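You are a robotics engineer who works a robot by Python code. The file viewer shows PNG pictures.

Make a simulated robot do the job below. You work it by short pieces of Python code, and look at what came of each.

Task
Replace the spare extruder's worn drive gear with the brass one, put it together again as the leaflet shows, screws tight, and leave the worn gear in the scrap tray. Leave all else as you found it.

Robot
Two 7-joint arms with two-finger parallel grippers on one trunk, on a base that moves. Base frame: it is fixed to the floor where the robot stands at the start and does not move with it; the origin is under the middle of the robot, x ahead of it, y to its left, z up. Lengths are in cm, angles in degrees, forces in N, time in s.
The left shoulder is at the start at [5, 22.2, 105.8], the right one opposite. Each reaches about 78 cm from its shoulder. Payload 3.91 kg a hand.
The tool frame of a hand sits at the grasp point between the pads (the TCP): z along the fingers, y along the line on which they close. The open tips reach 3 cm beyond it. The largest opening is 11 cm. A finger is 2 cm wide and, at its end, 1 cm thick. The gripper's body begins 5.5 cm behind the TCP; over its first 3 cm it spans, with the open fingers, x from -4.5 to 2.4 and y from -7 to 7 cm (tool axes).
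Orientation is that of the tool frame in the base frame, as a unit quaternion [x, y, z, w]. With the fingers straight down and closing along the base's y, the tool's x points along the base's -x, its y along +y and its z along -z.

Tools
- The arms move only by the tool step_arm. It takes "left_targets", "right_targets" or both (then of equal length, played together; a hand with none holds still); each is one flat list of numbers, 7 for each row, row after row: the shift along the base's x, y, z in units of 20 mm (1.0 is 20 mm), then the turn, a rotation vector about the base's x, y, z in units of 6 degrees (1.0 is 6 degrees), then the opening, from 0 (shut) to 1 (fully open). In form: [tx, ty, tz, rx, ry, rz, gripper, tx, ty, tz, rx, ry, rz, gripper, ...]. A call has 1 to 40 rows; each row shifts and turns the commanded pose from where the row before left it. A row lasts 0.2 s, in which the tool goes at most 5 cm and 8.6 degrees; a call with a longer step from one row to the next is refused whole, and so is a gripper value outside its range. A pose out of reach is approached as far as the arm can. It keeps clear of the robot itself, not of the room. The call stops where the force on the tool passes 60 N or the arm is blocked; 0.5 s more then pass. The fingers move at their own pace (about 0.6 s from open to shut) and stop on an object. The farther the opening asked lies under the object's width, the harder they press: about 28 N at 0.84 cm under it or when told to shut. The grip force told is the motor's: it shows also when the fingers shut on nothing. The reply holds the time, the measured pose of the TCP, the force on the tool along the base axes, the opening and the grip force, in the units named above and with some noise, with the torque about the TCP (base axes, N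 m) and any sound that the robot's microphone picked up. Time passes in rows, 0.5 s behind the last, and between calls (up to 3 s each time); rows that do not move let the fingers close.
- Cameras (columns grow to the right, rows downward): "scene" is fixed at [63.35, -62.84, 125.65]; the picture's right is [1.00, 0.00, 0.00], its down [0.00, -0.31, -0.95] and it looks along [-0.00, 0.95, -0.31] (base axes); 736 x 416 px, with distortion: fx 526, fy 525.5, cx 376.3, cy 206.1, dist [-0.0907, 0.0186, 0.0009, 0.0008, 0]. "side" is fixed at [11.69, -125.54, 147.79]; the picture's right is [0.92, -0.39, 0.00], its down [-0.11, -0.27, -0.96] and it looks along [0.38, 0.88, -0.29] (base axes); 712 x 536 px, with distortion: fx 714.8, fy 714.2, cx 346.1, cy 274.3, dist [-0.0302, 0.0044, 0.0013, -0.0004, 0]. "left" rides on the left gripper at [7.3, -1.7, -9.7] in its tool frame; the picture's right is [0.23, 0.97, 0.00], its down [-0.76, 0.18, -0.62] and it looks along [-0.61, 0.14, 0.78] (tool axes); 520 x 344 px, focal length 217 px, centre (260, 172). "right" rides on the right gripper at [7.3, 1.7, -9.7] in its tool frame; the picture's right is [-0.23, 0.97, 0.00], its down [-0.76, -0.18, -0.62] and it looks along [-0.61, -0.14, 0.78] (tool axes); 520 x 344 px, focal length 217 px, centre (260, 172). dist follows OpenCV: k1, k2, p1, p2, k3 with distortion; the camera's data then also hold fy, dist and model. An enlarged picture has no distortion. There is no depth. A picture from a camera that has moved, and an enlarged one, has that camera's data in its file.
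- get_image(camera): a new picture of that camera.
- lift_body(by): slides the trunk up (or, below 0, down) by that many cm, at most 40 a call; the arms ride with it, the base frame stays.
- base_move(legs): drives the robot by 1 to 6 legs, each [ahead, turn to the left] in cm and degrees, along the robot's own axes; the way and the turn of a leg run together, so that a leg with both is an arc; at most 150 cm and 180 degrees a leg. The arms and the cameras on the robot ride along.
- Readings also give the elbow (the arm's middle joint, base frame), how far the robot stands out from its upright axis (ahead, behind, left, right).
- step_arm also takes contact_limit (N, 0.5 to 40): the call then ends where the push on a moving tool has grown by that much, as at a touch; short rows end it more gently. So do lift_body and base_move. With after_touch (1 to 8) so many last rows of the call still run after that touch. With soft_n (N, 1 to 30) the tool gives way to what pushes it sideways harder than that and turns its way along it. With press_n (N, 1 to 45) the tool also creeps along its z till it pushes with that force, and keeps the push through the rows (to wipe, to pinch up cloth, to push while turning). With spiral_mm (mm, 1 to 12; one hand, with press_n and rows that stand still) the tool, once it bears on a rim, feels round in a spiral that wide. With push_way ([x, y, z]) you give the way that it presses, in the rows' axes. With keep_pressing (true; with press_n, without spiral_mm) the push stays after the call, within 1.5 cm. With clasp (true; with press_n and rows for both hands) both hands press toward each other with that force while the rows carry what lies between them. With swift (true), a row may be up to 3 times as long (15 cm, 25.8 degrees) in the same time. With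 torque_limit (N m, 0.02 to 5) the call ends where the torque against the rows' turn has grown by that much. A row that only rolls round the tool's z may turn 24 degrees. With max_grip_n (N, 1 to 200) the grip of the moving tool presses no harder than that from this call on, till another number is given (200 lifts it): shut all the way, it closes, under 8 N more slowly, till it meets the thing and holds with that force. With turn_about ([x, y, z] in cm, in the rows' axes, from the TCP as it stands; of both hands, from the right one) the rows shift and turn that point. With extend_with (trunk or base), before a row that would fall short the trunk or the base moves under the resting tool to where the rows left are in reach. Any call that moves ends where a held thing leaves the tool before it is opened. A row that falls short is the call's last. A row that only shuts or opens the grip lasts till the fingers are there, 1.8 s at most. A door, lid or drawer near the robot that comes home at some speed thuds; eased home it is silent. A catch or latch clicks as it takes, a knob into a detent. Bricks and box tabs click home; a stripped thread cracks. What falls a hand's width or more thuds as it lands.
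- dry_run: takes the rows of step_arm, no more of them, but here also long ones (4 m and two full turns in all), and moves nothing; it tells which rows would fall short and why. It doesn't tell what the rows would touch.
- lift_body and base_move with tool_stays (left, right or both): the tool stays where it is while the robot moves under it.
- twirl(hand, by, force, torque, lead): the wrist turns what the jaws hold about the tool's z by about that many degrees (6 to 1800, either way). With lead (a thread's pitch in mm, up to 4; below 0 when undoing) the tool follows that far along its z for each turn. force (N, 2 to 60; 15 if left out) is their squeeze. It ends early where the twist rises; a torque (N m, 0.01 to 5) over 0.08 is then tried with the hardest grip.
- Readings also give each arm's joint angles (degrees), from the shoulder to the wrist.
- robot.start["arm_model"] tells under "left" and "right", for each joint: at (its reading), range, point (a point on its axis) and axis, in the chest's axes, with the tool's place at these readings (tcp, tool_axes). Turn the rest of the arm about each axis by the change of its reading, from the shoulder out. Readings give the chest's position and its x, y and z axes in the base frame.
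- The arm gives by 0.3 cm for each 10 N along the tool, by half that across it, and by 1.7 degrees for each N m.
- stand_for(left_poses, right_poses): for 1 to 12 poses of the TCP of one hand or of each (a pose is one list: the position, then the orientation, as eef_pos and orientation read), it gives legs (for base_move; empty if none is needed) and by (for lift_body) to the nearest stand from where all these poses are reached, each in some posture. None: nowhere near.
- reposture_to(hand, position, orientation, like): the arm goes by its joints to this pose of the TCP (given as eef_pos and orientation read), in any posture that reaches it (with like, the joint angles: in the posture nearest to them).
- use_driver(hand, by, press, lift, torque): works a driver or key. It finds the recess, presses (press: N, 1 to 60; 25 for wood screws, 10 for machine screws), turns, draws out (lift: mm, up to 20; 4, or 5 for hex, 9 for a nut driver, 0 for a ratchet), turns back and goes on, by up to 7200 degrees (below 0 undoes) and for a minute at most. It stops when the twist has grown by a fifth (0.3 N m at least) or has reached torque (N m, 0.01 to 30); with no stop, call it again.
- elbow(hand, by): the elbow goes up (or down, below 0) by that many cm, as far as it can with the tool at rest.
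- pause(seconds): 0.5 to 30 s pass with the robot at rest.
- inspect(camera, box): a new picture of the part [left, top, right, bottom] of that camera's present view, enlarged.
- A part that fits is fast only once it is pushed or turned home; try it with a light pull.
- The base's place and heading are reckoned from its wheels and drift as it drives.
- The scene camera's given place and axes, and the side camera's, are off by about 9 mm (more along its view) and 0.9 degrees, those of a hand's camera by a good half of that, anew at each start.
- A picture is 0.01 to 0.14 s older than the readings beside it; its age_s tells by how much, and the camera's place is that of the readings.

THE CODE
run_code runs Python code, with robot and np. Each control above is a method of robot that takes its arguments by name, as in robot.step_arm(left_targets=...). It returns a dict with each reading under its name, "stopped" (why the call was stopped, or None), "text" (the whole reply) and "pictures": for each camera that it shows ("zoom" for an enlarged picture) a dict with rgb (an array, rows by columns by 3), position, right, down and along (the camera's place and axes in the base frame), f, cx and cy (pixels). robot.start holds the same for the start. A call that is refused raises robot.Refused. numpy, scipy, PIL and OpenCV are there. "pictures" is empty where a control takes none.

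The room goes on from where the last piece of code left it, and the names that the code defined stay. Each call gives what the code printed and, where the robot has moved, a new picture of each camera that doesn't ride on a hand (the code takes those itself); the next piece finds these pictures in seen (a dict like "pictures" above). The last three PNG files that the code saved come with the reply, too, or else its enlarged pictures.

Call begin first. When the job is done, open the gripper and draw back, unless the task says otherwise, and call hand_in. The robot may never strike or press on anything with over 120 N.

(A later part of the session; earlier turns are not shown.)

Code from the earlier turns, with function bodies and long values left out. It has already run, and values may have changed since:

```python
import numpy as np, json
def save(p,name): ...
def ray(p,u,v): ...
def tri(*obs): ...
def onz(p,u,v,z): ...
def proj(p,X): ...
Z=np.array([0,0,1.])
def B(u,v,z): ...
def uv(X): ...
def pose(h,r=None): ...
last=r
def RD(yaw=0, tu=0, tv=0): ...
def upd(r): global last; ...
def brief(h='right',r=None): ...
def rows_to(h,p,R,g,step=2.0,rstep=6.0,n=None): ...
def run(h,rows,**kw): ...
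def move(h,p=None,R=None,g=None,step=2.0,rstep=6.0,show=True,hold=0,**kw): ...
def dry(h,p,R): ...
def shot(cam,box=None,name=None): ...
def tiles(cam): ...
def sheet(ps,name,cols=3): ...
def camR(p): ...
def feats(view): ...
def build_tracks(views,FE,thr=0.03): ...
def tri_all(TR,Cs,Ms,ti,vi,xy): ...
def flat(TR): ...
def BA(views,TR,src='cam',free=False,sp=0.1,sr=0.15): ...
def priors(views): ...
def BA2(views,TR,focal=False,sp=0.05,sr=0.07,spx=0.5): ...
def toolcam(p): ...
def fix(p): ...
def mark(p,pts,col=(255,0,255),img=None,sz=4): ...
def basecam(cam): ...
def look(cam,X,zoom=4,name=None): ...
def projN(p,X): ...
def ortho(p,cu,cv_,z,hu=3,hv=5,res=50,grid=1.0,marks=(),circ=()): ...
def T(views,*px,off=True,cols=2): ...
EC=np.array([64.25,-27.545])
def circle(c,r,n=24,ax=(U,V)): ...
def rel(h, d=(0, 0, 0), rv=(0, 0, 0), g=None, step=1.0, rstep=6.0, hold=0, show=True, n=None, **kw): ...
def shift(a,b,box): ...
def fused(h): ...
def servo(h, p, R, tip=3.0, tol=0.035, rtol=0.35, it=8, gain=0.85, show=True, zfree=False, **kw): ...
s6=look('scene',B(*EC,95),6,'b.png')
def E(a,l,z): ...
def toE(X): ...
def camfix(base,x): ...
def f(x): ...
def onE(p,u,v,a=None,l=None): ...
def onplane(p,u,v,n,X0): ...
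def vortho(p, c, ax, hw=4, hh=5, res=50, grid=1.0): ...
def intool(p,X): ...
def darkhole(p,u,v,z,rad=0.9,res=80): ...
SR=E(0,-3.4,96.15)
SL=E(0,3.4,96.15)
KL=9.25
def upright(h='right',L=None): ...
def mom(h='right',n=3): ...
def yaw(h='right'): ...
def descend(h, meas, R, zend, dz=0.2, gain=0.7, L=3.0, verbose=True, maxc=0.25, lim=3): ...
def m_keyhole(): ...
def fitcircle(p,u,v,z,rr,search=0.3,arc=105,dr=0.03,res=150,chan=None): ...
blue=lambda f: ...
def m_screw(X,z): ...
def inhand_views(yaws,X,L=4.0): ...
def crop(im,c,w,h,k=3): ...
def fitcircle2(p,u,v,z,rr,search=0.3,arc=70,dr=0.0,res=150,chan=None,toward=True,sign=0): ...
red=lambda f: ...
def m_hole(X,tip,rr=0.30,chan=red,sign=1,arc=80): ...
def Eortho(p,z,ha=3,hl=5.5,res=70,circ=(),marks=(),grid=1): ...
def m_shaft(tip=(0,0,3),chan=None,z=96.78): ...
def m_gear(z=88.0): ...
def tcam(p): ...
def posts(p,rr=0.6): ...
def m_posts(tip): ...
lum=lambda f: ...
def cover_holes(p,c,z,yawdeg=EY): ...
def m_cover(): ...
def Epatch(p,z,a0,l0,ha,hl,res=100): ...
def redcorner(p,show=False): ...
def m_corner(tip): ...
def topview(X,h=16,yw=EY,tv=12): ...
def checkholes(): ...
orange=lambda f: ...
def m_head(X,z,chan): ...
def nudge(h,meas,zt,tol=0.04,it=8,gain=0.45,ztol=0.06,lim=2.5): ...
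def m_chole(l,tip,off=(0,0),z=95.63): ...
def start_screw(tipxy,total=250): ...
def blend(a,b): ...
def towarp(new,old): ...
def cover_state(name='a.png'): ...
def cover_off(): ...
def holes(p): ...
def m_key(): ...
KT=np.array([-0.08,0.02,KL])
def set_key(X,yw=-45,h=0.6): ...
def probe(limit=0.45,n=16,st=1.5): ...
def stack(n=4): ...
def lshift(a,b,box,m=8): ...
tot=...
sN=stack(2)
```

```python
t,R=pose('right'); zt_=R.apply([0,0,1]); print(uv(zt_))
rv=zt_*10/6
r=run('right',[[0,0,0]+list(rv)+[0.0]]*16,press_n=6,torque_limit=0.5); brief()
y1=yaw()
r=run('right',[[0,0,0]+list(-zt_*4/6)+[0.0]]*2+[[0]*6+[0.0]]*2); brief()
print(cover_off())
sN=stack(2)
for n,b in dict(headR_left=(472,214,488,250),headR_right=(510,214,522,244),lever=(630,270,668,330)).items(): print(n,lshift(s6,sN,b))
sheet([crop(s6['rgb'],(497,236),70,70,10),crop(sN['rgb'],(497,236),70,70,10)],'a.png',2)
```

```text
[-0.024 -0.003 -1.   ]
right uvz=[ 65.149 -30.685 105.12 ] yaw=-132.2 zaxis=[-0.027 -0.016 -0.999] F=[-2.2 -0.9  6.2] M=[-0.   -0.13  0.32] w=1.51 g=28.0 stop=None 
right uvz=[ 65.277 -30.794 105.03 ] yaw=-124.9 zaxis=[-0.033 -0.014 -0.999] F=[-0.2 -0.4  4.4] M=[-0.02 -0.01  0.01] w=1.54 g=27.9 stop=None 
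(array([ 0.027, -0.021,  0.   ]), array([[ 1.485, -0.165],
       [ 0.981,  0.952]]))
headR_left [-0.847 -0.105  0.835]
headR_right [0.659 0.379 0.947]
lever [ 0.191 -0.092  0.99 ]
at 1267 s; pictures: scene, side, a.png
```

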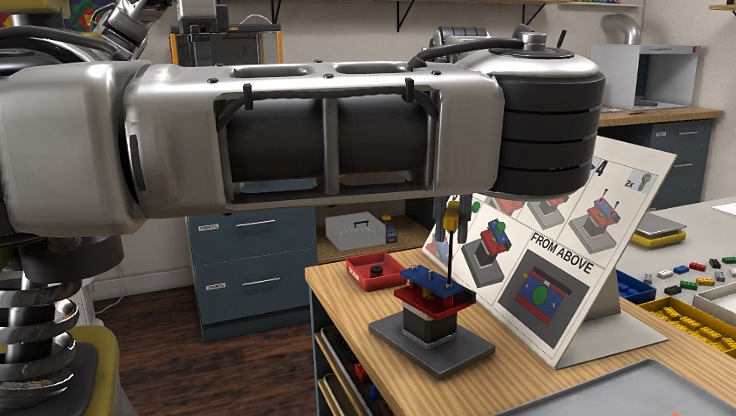

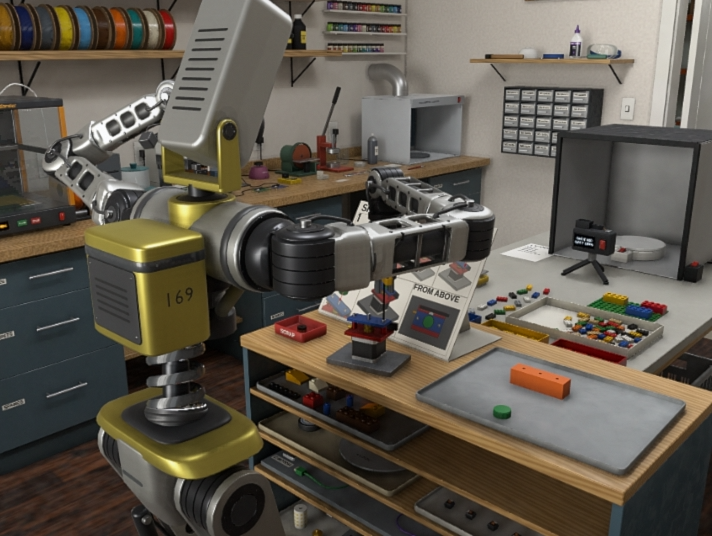

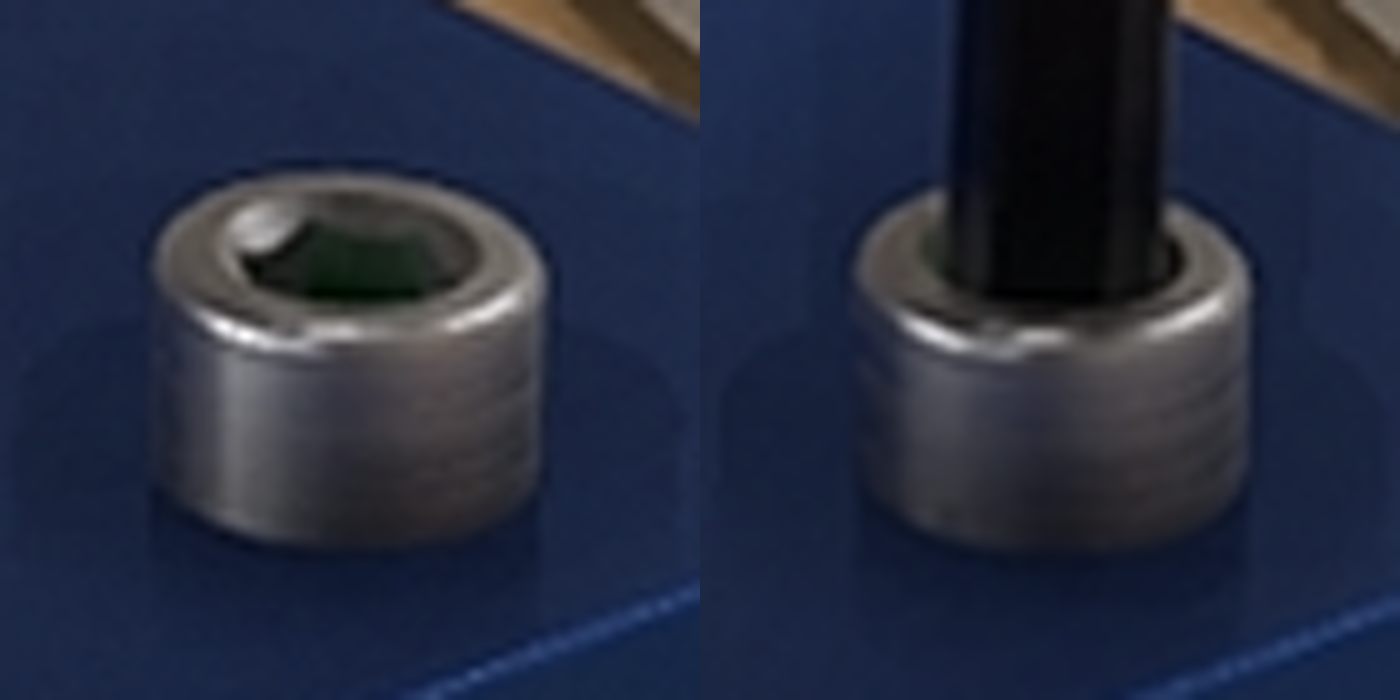

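```python
print(brief())
```

```text
right uvz=[ 65.277 -30.794 105.03 ] yaw=-124.9 zaxis=[-0.033 -0.014 -0.999] F=[-0.2 -0.4  4.4] M=[-0.02 -0.01  0.01] w=1.54 g=27.9 stop=None 
None
at 1267 s; pictures: none, as the robot has not moved
```

```python
rel('right',(0,0,1.5),step=0.3,contact_limit=8)
move('right',SL+Z*(KL+2.5),RD(-45),hold=1)
set_key(SL,h=0.7)
print(cover_off())
a=look('scene',B(*EC,96),5); b=look('right',SL,3); c=look('side',B(*EC,96),6)
sheet([a,b,c],'s.png',2)
```

```text
right uvz=[ 65.285 -30.699 106.26 ] yaw=-125.5 zaxis=[-0.032 -0.011 -0.999] F=[ 0.2  0.5 -0.1] M=[-0.01  0.    0.  ] w=1.54 g=27.8 stop=None 
right uvz=[ 63.297 -24.25  107.98 ] yaw=-44.9 zaxis=[-0.003 -0.001 -1.   ] F=[ 0.1  0.8 -0.4] M=[-0.02  0.01 -0.02] w=1.54 g=28.7 stop=None 
servo 6 it: err uvz [-0.014 -0.069  0.048] ang 0.16
right uvz=[ 63.416 -24.148 106.03 ] yaw=-45.0 zaxis=[-0.003 -0.001 -1.   ] F=[-0.   0.4  0.2] M=[-0.01 -0.03 -0.01] w=1.54 g=28.4 stop=None 
(array([ 0.024, -0.021,  0.   ]), array([[ 1.271, -0.133],
       [ 0.976,  0.929]]))
at 1275 s; pictures: scene, side, s.png
```

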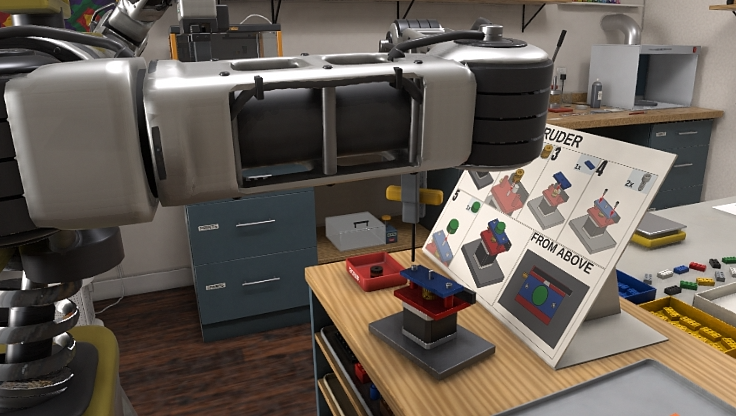

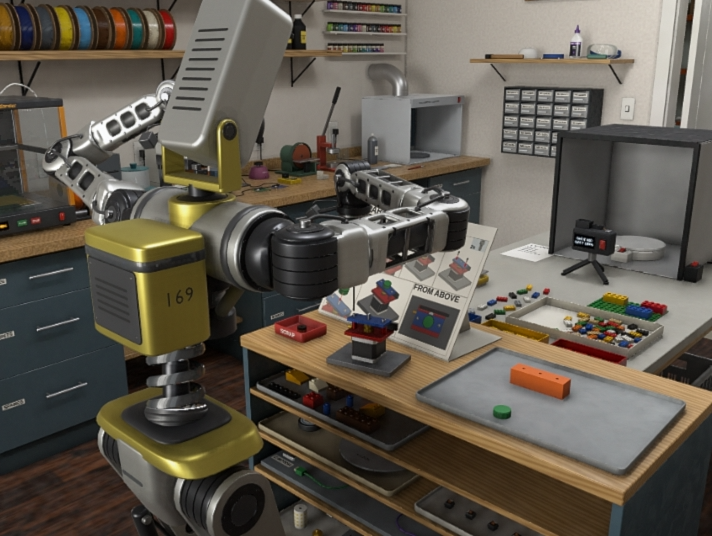

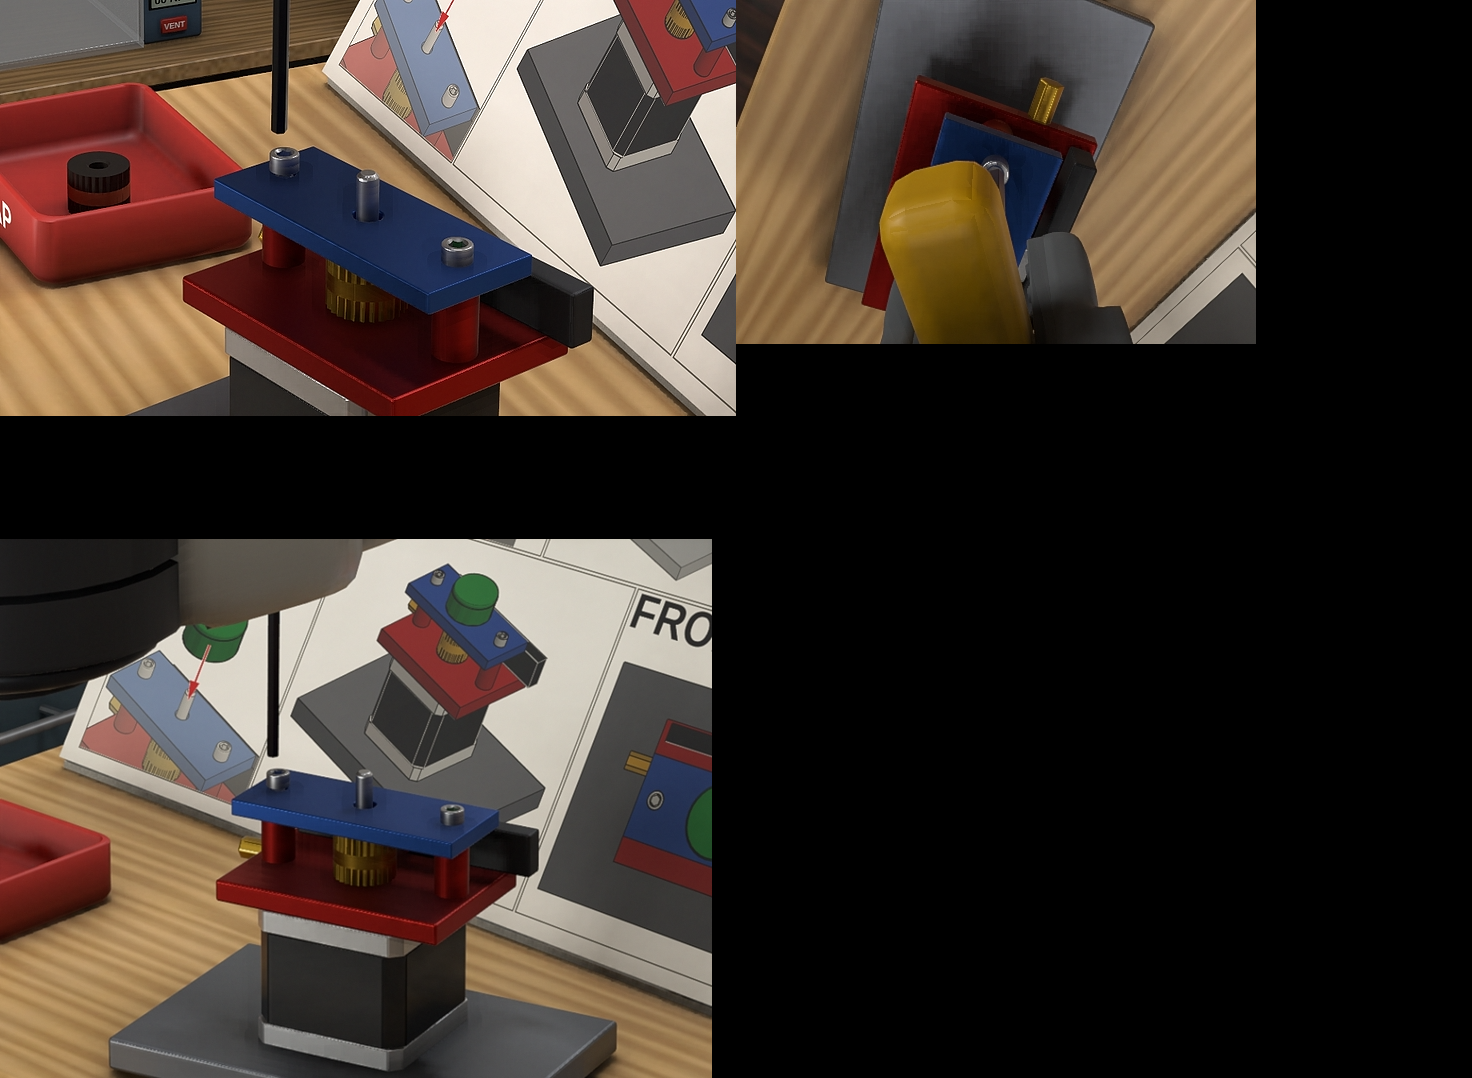

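```python
set_key(SL+np.array([0.08,-0.08,0]),h=0.6)
a=look('scene',B(*EC,96),6); c=look('side',B(*EC,96),6)
r=robot.use_driver(hand='right',by=900,press=10,lift=5); upd(r); print(r['text']); brief()
print(cover_off())
b=look('scene',B(*EC,96),6)
sheet([a,b,c],'s.png',2)
```

```text
servo 5 it: err uvz [-0.033  0.008 -0.045] ang 0.28
right uvz=[ 63.484 -24.242 106.01 ] yaw=-45.0 zaxis=[ 0.005 -0.003 -1.   ] F=[-0.4 -0.   0.6] M=[-0.01  0.01 -0.01] w=1.54 g=27.9 stop=None 
time_s: 1333.4
left_eef_pos: [37.02, 16.47, 121.8]
left_orientation: [-0.193, 0.981, -0.001, -0.001]
left_force: [0.1, 0.7, 0.0]
left_moment: [0.02, 0.04, 0.01]
left_width: 10.98
left_grip_force: 0.0
left_joint angles: [167.8, 80.2, -115.3, 135.8, -41.8, 115.1, -116.1]
left_elbow: [16.82, 32.44, 127.22]
right_eef_pos: [67.87, 2.57, 105.6]
right_orientation: [0.962, -0.274, -0.001, -0.004]
right_force: [-0.2, -0.5, -0.8]
right_moment: [0.0, 0.02, -0.01]
right_width: 1.54
right_grip_force: 28.0
right_joint angles: [90.2, 5.8, -83.2, 83.5, -90.6, 96.5, 131.7]
right_elbow: [71.22, -26.12, 120.96]
trunk travel left (down, up): [-45.0, 3.3]
robot x, y, heading: [29.81, -17.37, 22.2]
stands out: [48.9, 29.3, 57.7, 29.3]
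chest position: [29.84, -17.78, 120.9]
chest axes: [[0.9251, 0.3797, -0.0001], [-0.3797, 0.9251, 0.0], [0.0001, 0.0, 1.0]]
turned: 612.0
right uvz=[ 63.479 -24.153 105.6  ] yaw=125.2 zaxis=[ 0.003  0.007 -1.   ] F=[-0.4 -0.4 -0.8] M=[ 0.01  0.02 -0.01] w=1.54 g=28.0 stop=None ['turned: 612.0']
(array([-0.008, -0.047,  0.   ]), array([[-0.661,  0.864],
       [-0.093,  0.917]]))
at 1333 s; pictures: scene, side, s.png
```

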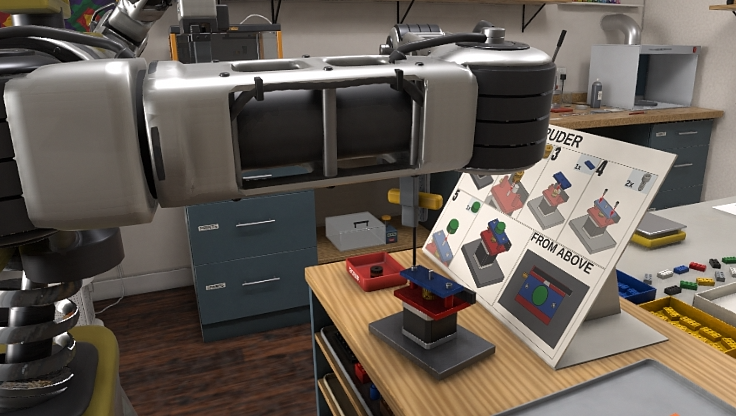

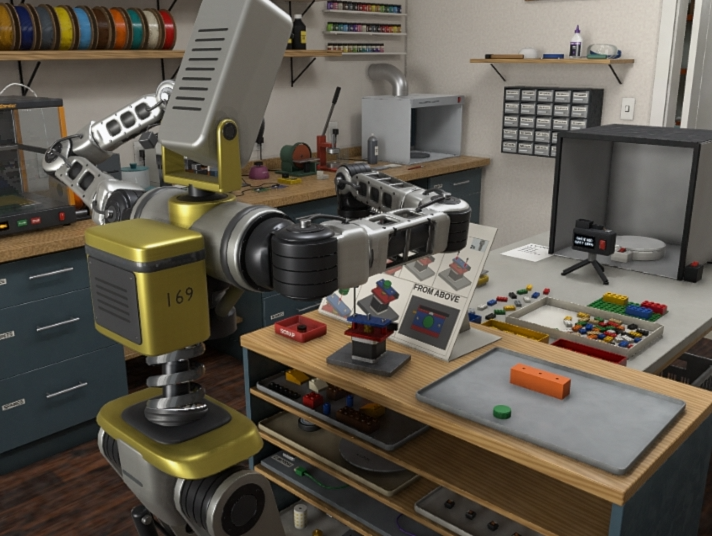

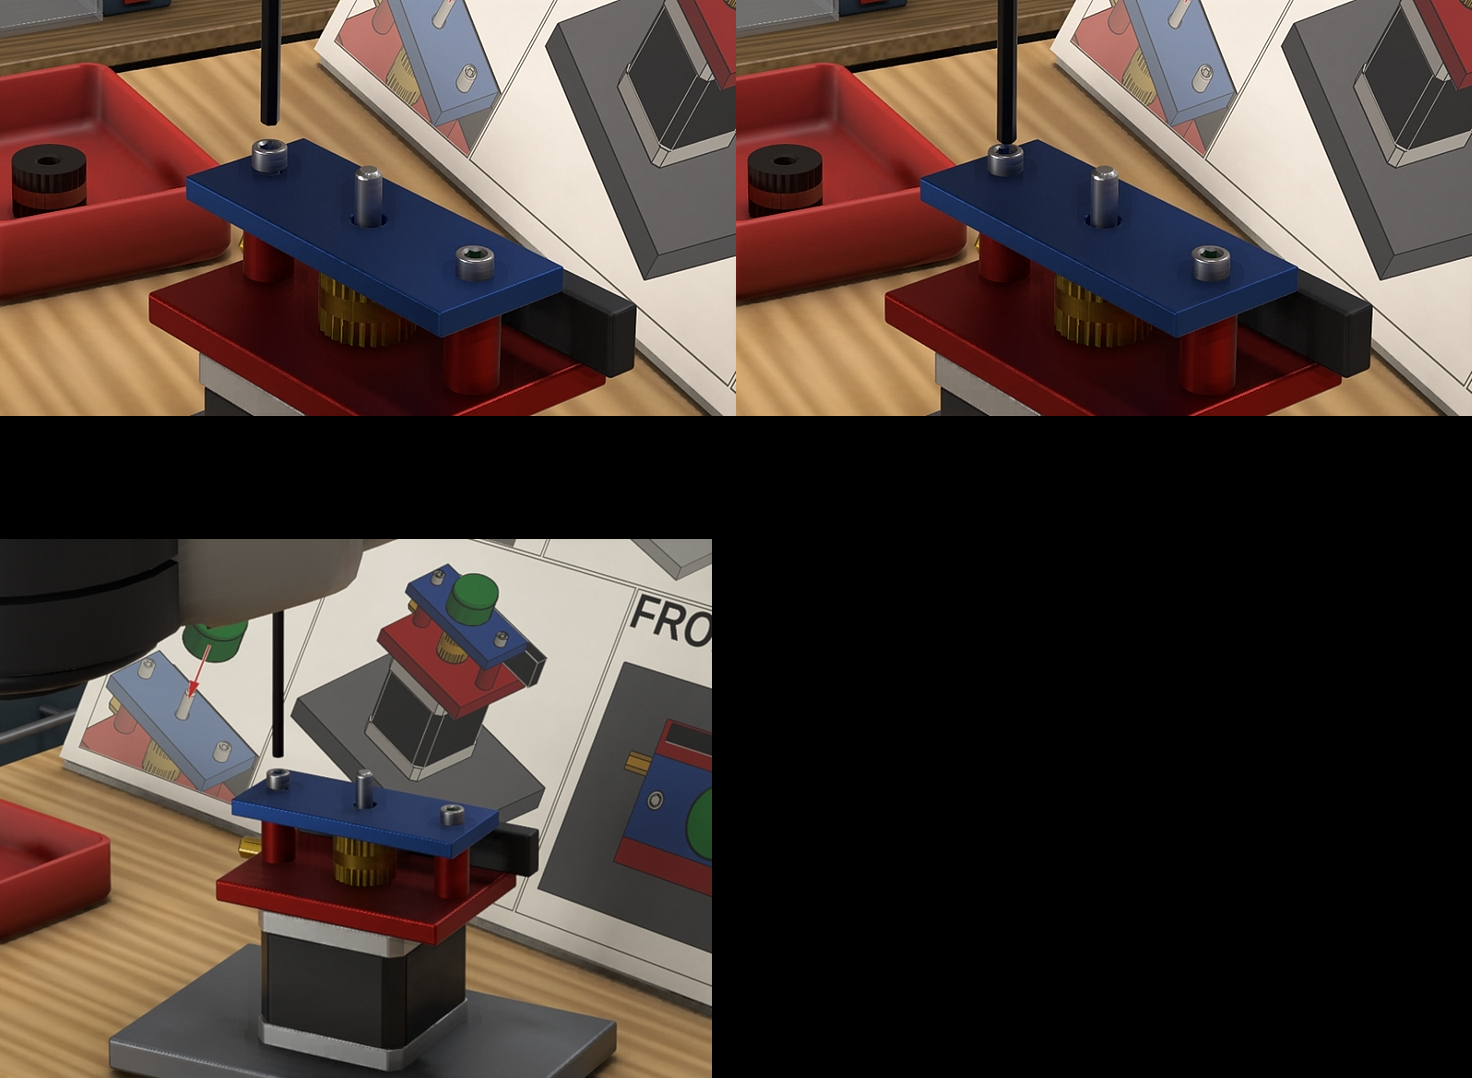

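```python
sN=stack(); print('left head shift',lshift(s6,sN,(266,110,312,146)))
rel('right',(0,0,0.6),step=0.3)
rel('right',rv=(0,0,190),rstep=8,hold=1)
set_key(SL+np.array([0.08,-0.08,0]),h=0.5)
a=look('scene',B(*EC,96),6); c=look('side',B(*EC,96),6)
sheet([a,c],'s.png',2)
```

```text
left head shift [0.323 0.612 0.751]
right uvz=[ 63.55  -24.216 106.2  ] yaw=125.2 zaxis=[ 0.002  0.006 -1.   ] F=[-0.3  0.  -0.9] M=[ 0.01  0.05 -0.01] w=1.54 g=27.4 stop=None 
right uvz=[ 63.381 -23.949 106.13 ] yaw=-44.8 zaxis=[ 0.001 -0.006 -1.   ] F=[ 0.3 -1.  -0.1] M=[ 0.01 -0.02  0.02] w=1.54 g=27.8 stop=None 
servo 6 it: err uvz [-0.011  0.032 -0.008] ang 0.45
right uvz=[ 63.464 -24.342 105.87 ] yaw=-45.4 zaxis=[ 0.002 -0.004 -1.   ] F=[-0.2 -0.1 -0.1] M=[-0.   -0.01 -0.05] w=1.54 g=28.0 stop=None
at 1343 s; pictures: scene, side, s.png
```

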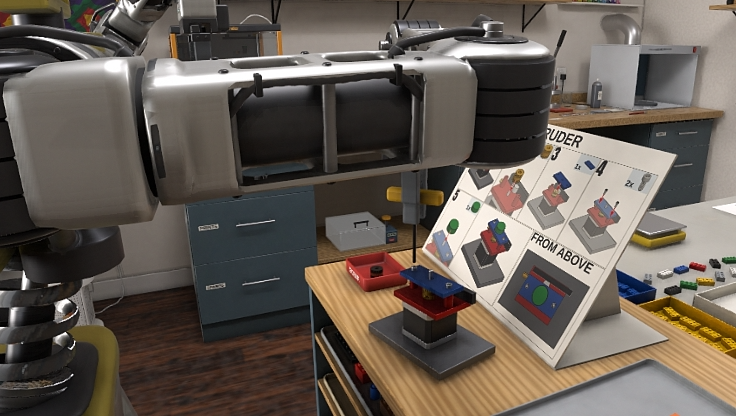

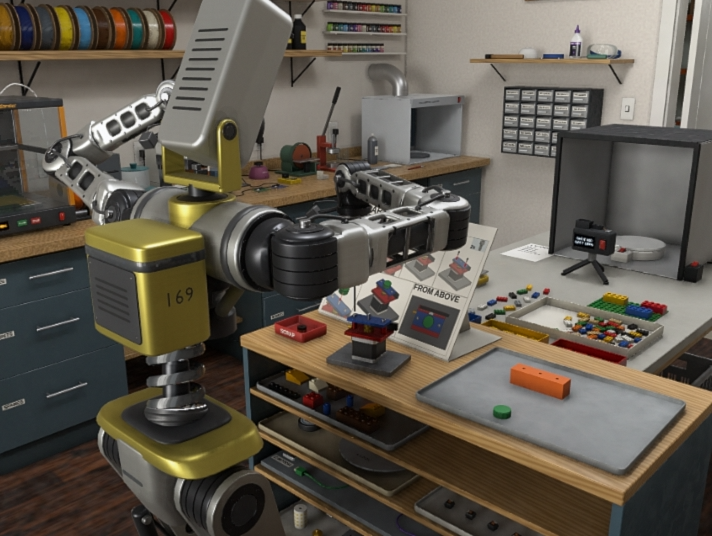

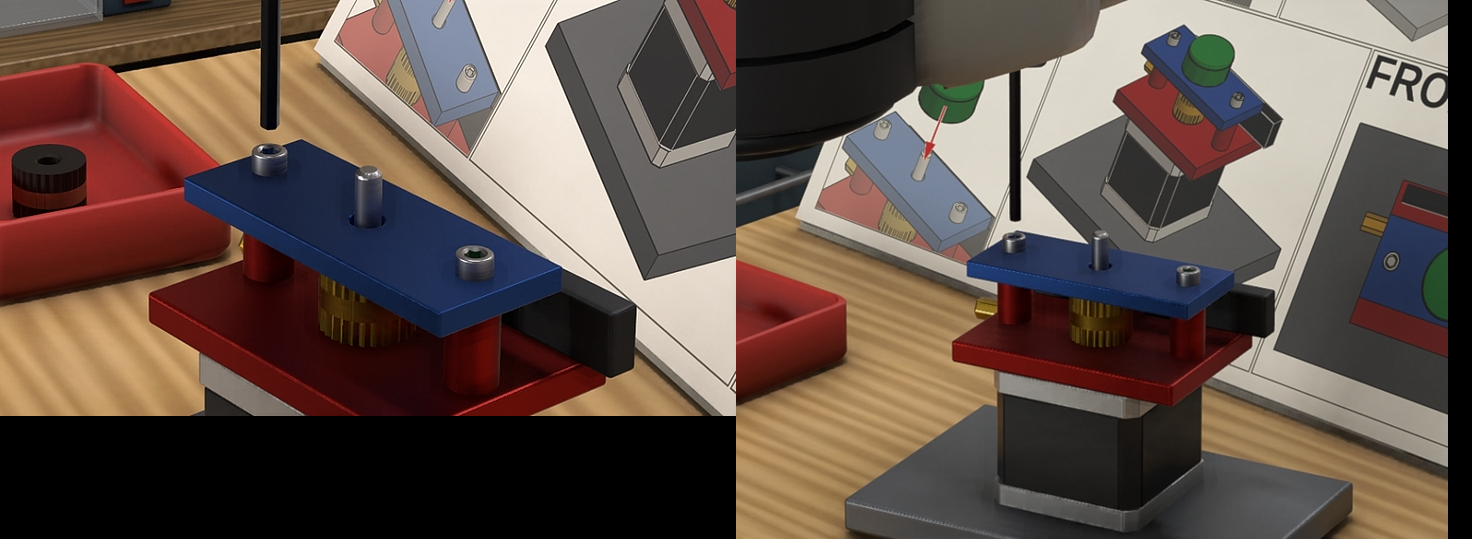

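```python
r=robot.use_driver(hand='right',by=540,press=10,lift=5); upd(r); print([l for l in r['text'].split('\n') if not l.startswith('left_')]); brief()
print(cover_off())
sN=stack(); print('left head shift',lshift(s6,sN,(266,110,312,146)))
sheet([s6,sN],'s.png',2)
```

```text
['time_s: 1357.6', 'right_eef_pos: [67.88, 2.58, 105.0]', 'right_orientation: [0.816, 0.579, 0.001, 0.001]', 'right_force: [-0.1, 0.2, -1.2]', 'right_moment: [0.03, 0.09, 0.26]', 'right_width: 1.55', 'right_grip_force: 27.9', 'right_joint angles: [89.9, 5.6, -83.8, 83.4, -90.9, 96.2, 29.3]', 'right_elbow: [70.62, -26.37, 121.24]', 'trunk travel left (down, up): [-45.0, 3.3]', 'robot x, y, heading: [29.81, -17.37, 22.2]', 'stands out: [51.6, 29.3, 57.7, 29.3]', 'chest position: [29.83, -17.79, 120.88]', 'chest axes: [[0.9251, 0.3796, 0.0], [-0.3796, 0.9251, 0.0], [0.0, 0.0, 1.0]]', 'turned: 75.0', 'stopped: the grip bears no more twist']
right uvz=[ 63.492 -24.148 105.   ] yaw=-132.3 zaxis=[ 0.002 -0.002 -1.   ] F=[-0.   0.2 -1.2] M=[0.06 0.07 0.26] w=1.55 g=27.9 stop=the grip bears no more twist ['turned: 75.0', 'stopped: the grip bears no more twist']
(array([-0.01 , -0.049,  0.   ]), array([[-0.583,  0.844],
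       [-0.35 ,  1.004]]))
left head shift [0.423 0.678 0.654]
at 1358 s; pictures: scene, side, s.png
```

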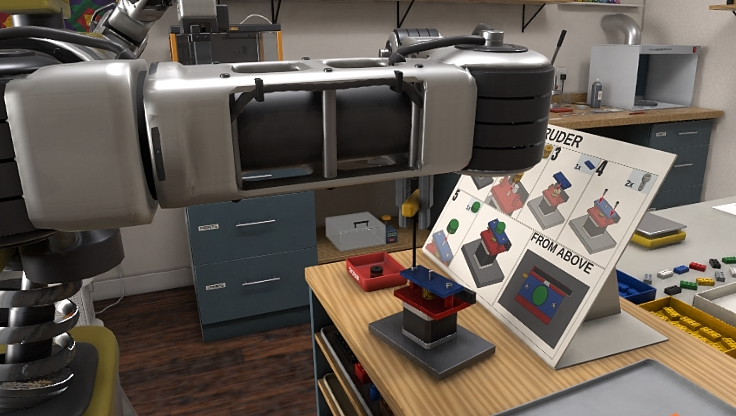

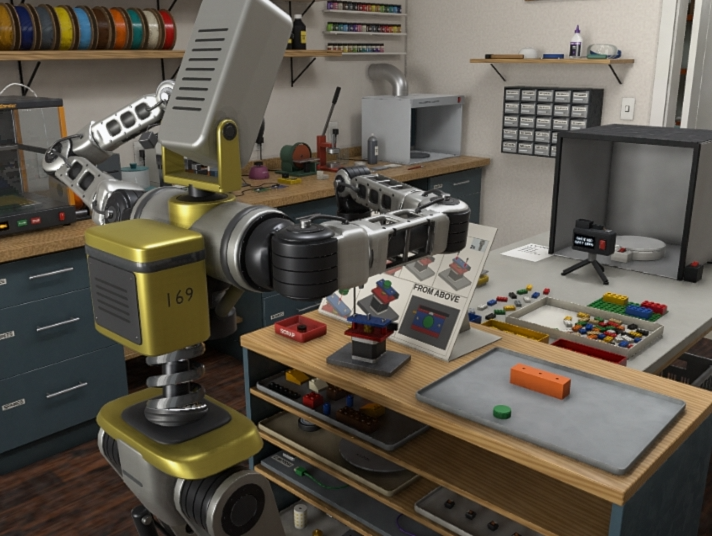

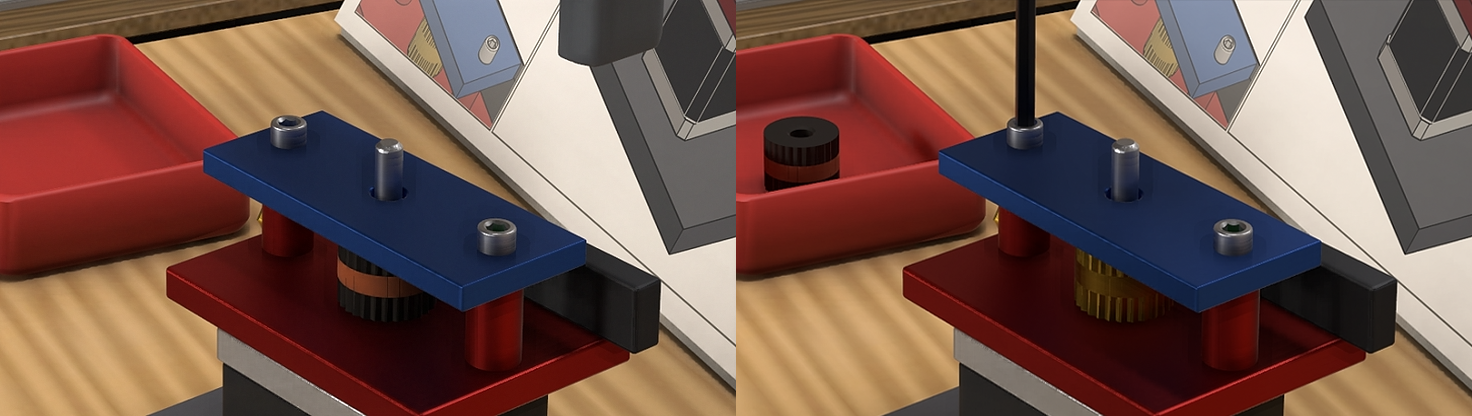

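```python
r=robot.pause(seconds=0.6); upd(r); brief()
t,R=fused('right'); z=R.apply([0,0,1])
r=run('right',[[0,0,0]+list(z*5/6)+[0]]*2,press_n=6,torque_limit=0.25); brief(); print([l for l in r['text'].split('\n') if 'sound' in l or 'heard' in l or 'stop' in l])
r=run('right',[[0,0,0]+list(-z*5/6)+[0]]*3); brief()
print(cover_off())
sN=stack(); print('left head shift',lshift(s6,sN,(266,110,312,146)))
```

```text
right uvz=[ 63.501 -24.152 105.   ] yaw=-132.2 zaxis=[ 0.  0. -1.] F=[-0.1 -0.  -0.5] M=[ 0.07 -0.03  0.29] w=1.54 g=27.7 stop=None 
right uvz=[ 63.505 -24.143 104.96 ] yaw=-133.0 zaxis=[ 0.002 -0.002 -1.   ] F=[-0.8 -0.5 -0.6] M=[-0.05  0.05  0.35] w=1.54 g=27.5 stop=stopped in row 2 (right hand): the torque grew by the amount asked; the commanded pose is now the measured one ['stopped in row 2 (right hand): the torque grew by the amount asked; the commanded pose is now the measured one']
['stopped in row 2 (right hand): the torque grew by the amount asked; the commanded pose is now the measured one']
right uvz=[ 63.51  -24.156 104.96 ] yaw=-118.1 zaxis=[ 0.  0. -1.] F=[-0.1  0.3  0. ] M=[0.   0.01 0.02] w=1.49 g=27.8 stop=None 
(array([-0.01 , -0.049,  0.   ]), array([[-0.581,  0.836],
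       [-0.354,  1.018]]))
left head shift [0.521 0.637 0.651]
at 1360 s; pictures: scene, side, 1681_zoom.png, 1682_zoom.png, 1683_zoom.png
```

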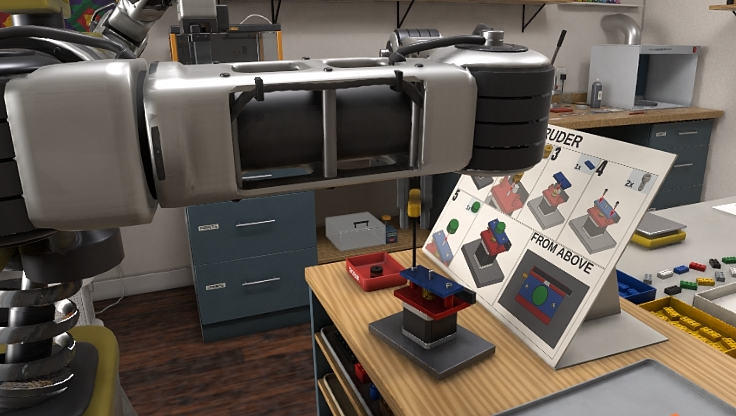

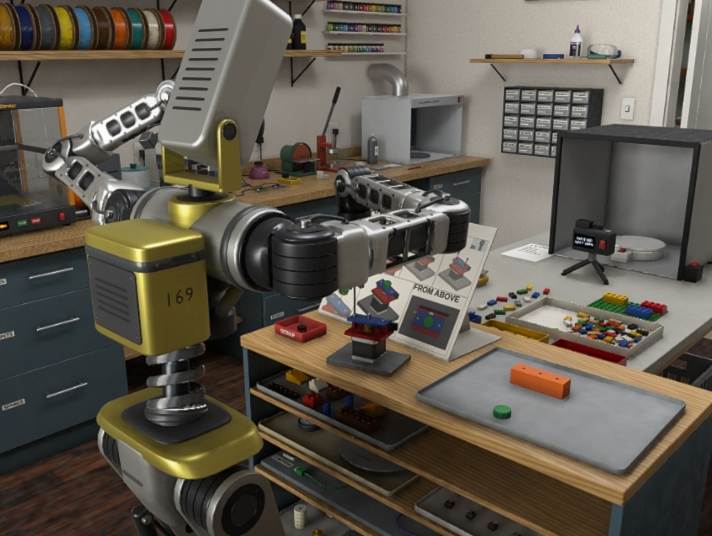

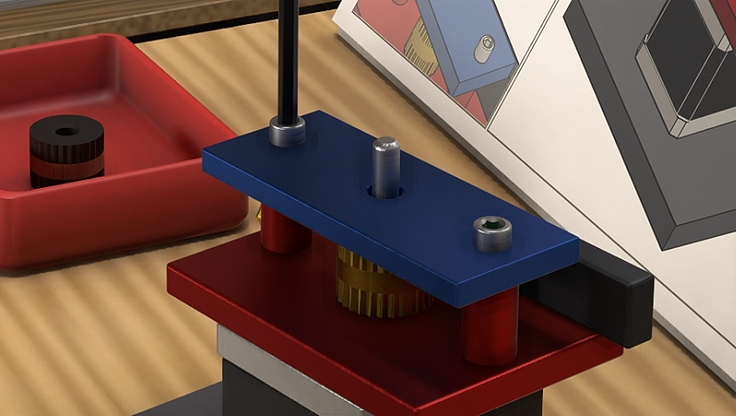

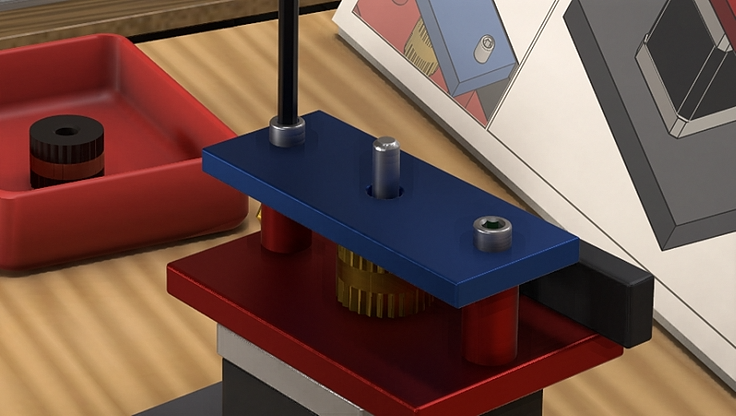

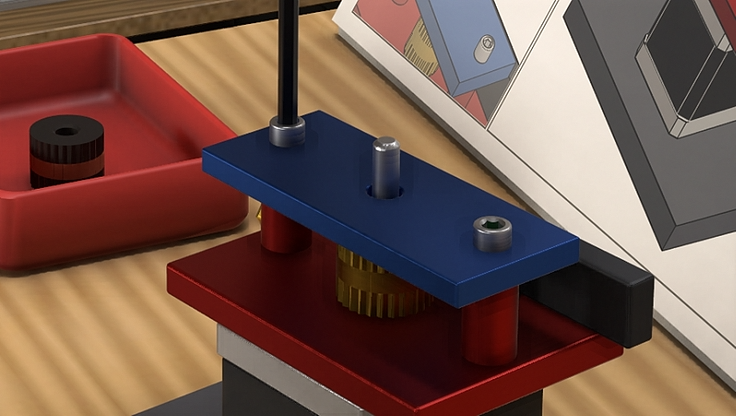

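```python
rel('right',(0,0,1.5),step=0.3,contact_limit=8)
move('right',SR+Z*(KL+2.5),RD(-45),hold=1)
set_key(SR+np.array([0.05,-0.05,0]),h=0.5)
a=look('scene',B(*EC,96),6); c=look('side',B(*EC,96),6)
sheet([a,c],'s.png',2)
```

```text
right uvz=[ 63.477 -24.337 106.46 ] yaw=-118.1 zaxis=[ 0.  0. -1.] F=[ 0.2  0.2 -0.6] M=[ 0.03  0.02 -0.04] w=1.49 g=28.2 stop=None 
right uvz=[ 65.223 -30.793 107.87 ] yaw=-45.1 zaxis=[ 0.001  0.002 -1.   ] F=[ 0.2 -0.6 -1.2] M=[-0.02 -0.01  0.01] w=1.49 g=27.8 stop=None 
servo 6 it: err uvz [-0.026  0.041  0.047] ang 0.40
right uvz=[ 65.024 -30.904 105.79 ] yaw=-44.7 zaxis=[ 0.002 -0.001 -1.   ] F=[ 0.3 -0.  -0.7] M=[-0.02 -0.02  0.01] w=1.49 g=27.8 stop=None
at 1368 s; pictures: scene, side, s.png
```

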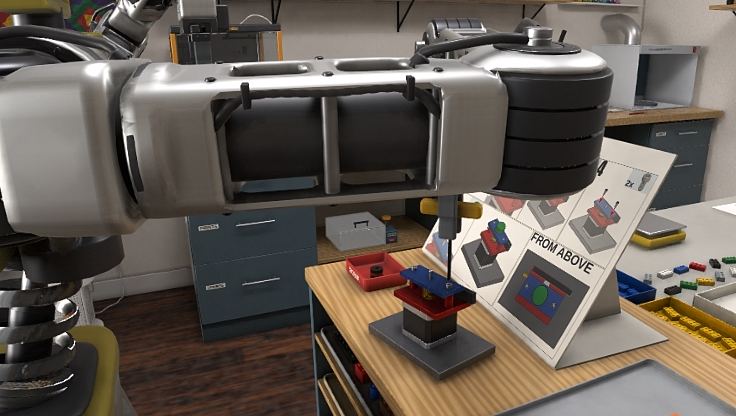

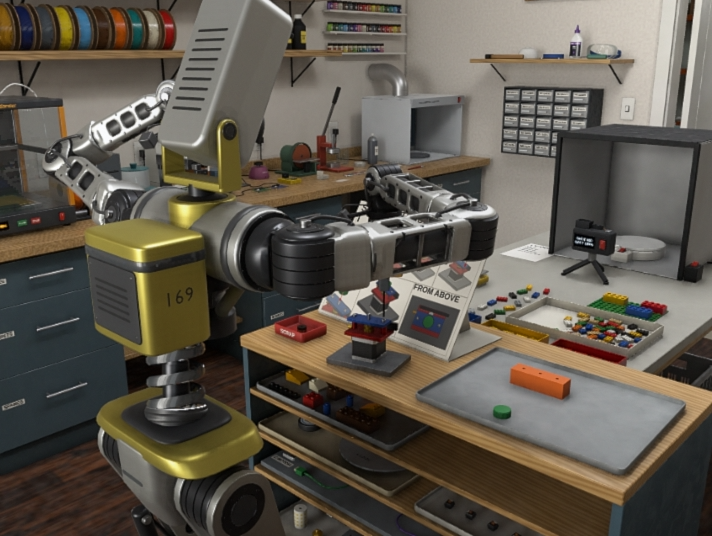

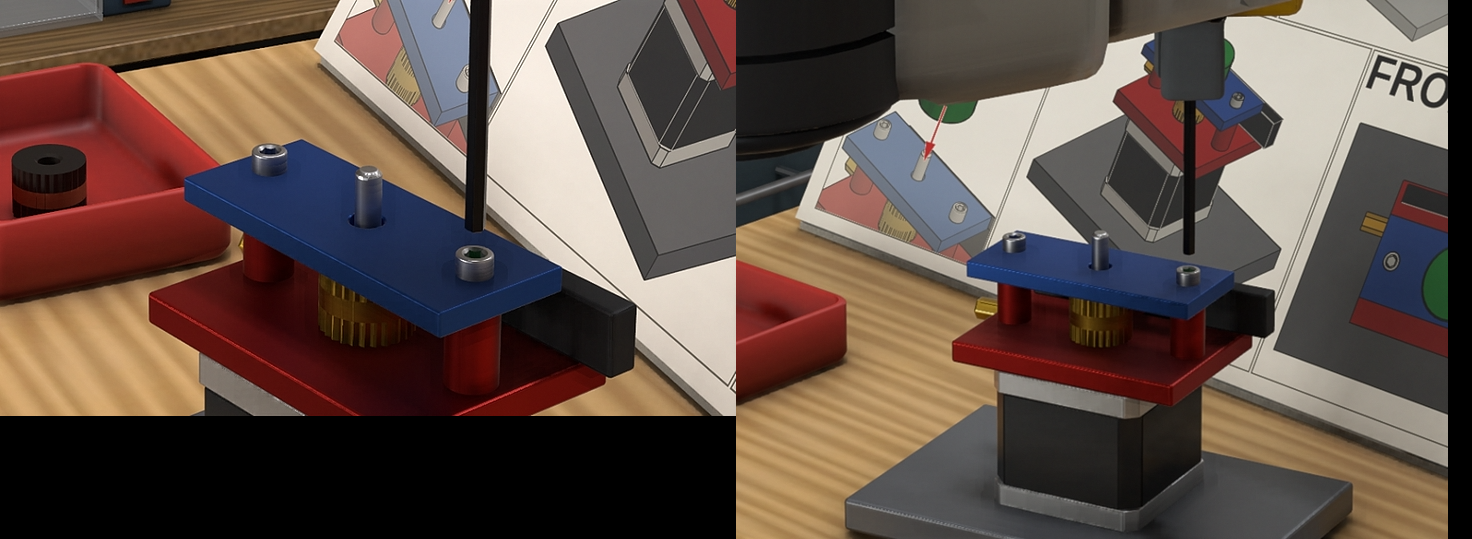

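```python
r=robot.use_driver(hand='right',by=120,press=10,lift=5); upd(r); print([l for l in r['text'].split('\n') if not l.startswith('left_')][-4:]); brief()
print(cover_off())
sN=stack(); print('left head shift',lshift(s6,sN,(266,110,312,146)),'right',lshift(s6,sN,(474,226,520,258)))
sheet([s6,sN],'s.png',2)
```

```text
['chest position: [29.83, -17.78, 120.88]', 'chest axes: [[0.9251, 0.3796, 0.0], [-0.3796, 0.9251, -0.0001], [0.0, 0.0001, 1.0]]', 'turned: 41.0', 'stopped: the grip bears no more twist']
right uvz=[ 64.991 -30.803 104.89 ] yaw=-101.9 zaxis=[ 0.002  0.013 -1.   ] F=[ 0.2 -0.2  0. ] M=[ 0.06 -0.01  0.26] w=1.5 g=28.5 stop=the grip bears no more twist ['turned: 41.0', 'stopped: the grip bears no more twist']
(array([-0.012, -0.047,  0.   ]), array([[-0.408,  0.977],
       [-0.695,  0.794]]))
left head shift [0.239 0.755 0.916] right [0.362 0.616 0.897]
at 1388 s; pictures: scene, side, s.png
```

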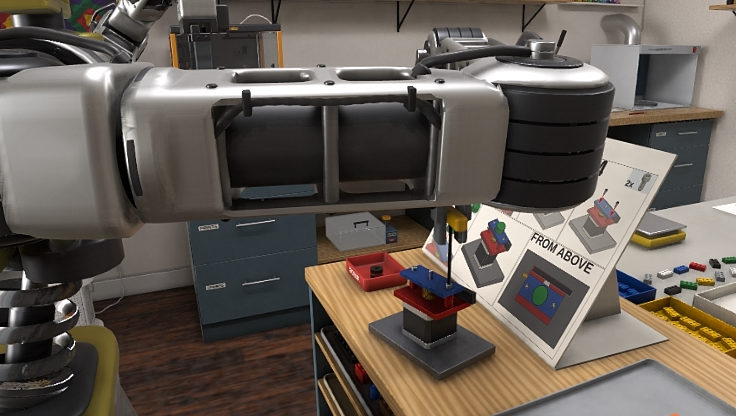

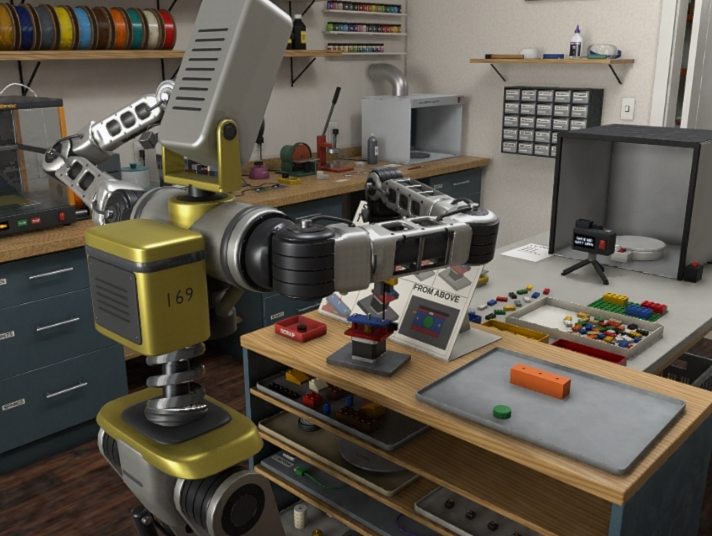

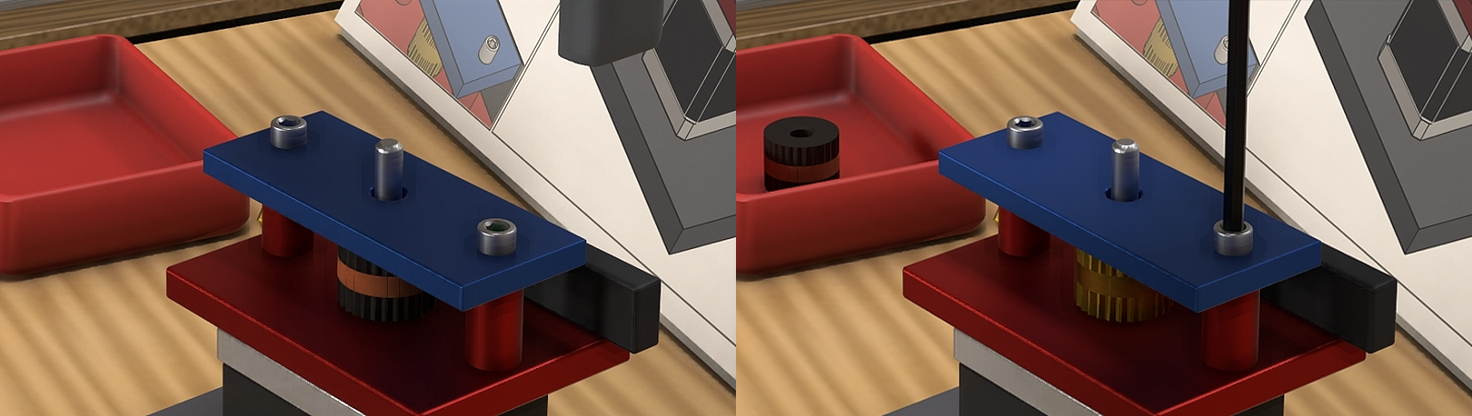

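```python
t,R=fused('right'); z=R.apply([0,0,1])
r=run('right',[[0,0,0]+list(-z*4/6)+[0]]*3); brief()
rel('right',(0,0,1.5),step=0.3,contact_limit=8)
set_key(SR+np.array([0.05,-0.05,0]),yw=yaw(fused('right')[1]) if False else -90,h=1.0)
a=look('scene',B(*EC,96),6); c=look('side',B(*EC,96),6)
move('right',B(65,-33,109.5),RD(-45))
move('right',B(76.4,-60.55,109),RD(1.3))
move('right',B(76.4,-60.55,89.32+KL+2.2)-RD(1.3).apply([KT[0],KT[1],0]),RD(1.3),hold=1)
e,p=m_keyhole(); print(uv(e))
d=look('side',B(76.4,-60.55,91),6)
q=look('right',B(76.4,-60.55,90.5),3)
sheet([a,c,d,q],'s.png',2)
```

```text
right uvz=[ 64.987 -30.812 104.88 ] yaw=-90.6 zaxis=[ 0.002  0.011 -1.   ] F=[ 0.4  0.2 -0.1] M=[-0.   -0.03  0.  ] w=1.5 g=28.0 stop=None 
right uvz=[ 65.056 -30.906 106.45 ] yaw=-89.9 zaxis=[-0.001  0.012 -1.   ] F=[ 0.4  0.3 -0.4] M=[-0.02 -0.03  0.05] w=1.5 g=28.0 stop=None 
servo 6 it: err uvz [ 0.051 -0.068 -0.124] ang 0.36
right uvz=[ 65.01  -30.757 106.52 ] yaw=-90.0 zaxis=[-0.003  0.005 -1.   ] F=[ 0.1  0.3 -0.3] M=[ 0.    0.03 -0.03] w=1.5 g=27.8 stop=None 
right uvz=[ 64.881 -33.135 109.45 ] yaw=-45.1 zaxis=[ 0.002 -0.004 -1.   ] F=[ 0.5 -0.  -0.3] M=[-0.01 -0.01  0.05] w=1.5 g=27.9 stop=None 
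right uvz=[ 76.519 -60.563 108.78 ] yaw=0.8 zaxis=[-0.004  0.003 -1.   ] F=[-0.7 -0.4  0.1] M=[-0.   -0.01  0.01] w=1.5 g=28.4 stop=None 
right uvz=[ 76.203 -60.592 100.94 ] yaw=2.0 zaxis=[ 0.003 -0.005 -1.   ] F=[ 0.2  0.4 -0.1] M=[ 0.01 -0.01  0.05] w=1.5 g=28.1 stop=None 
[ 0.145  0.067 -2.379]
at 1400 s; pictures: scene, side, s.png
```

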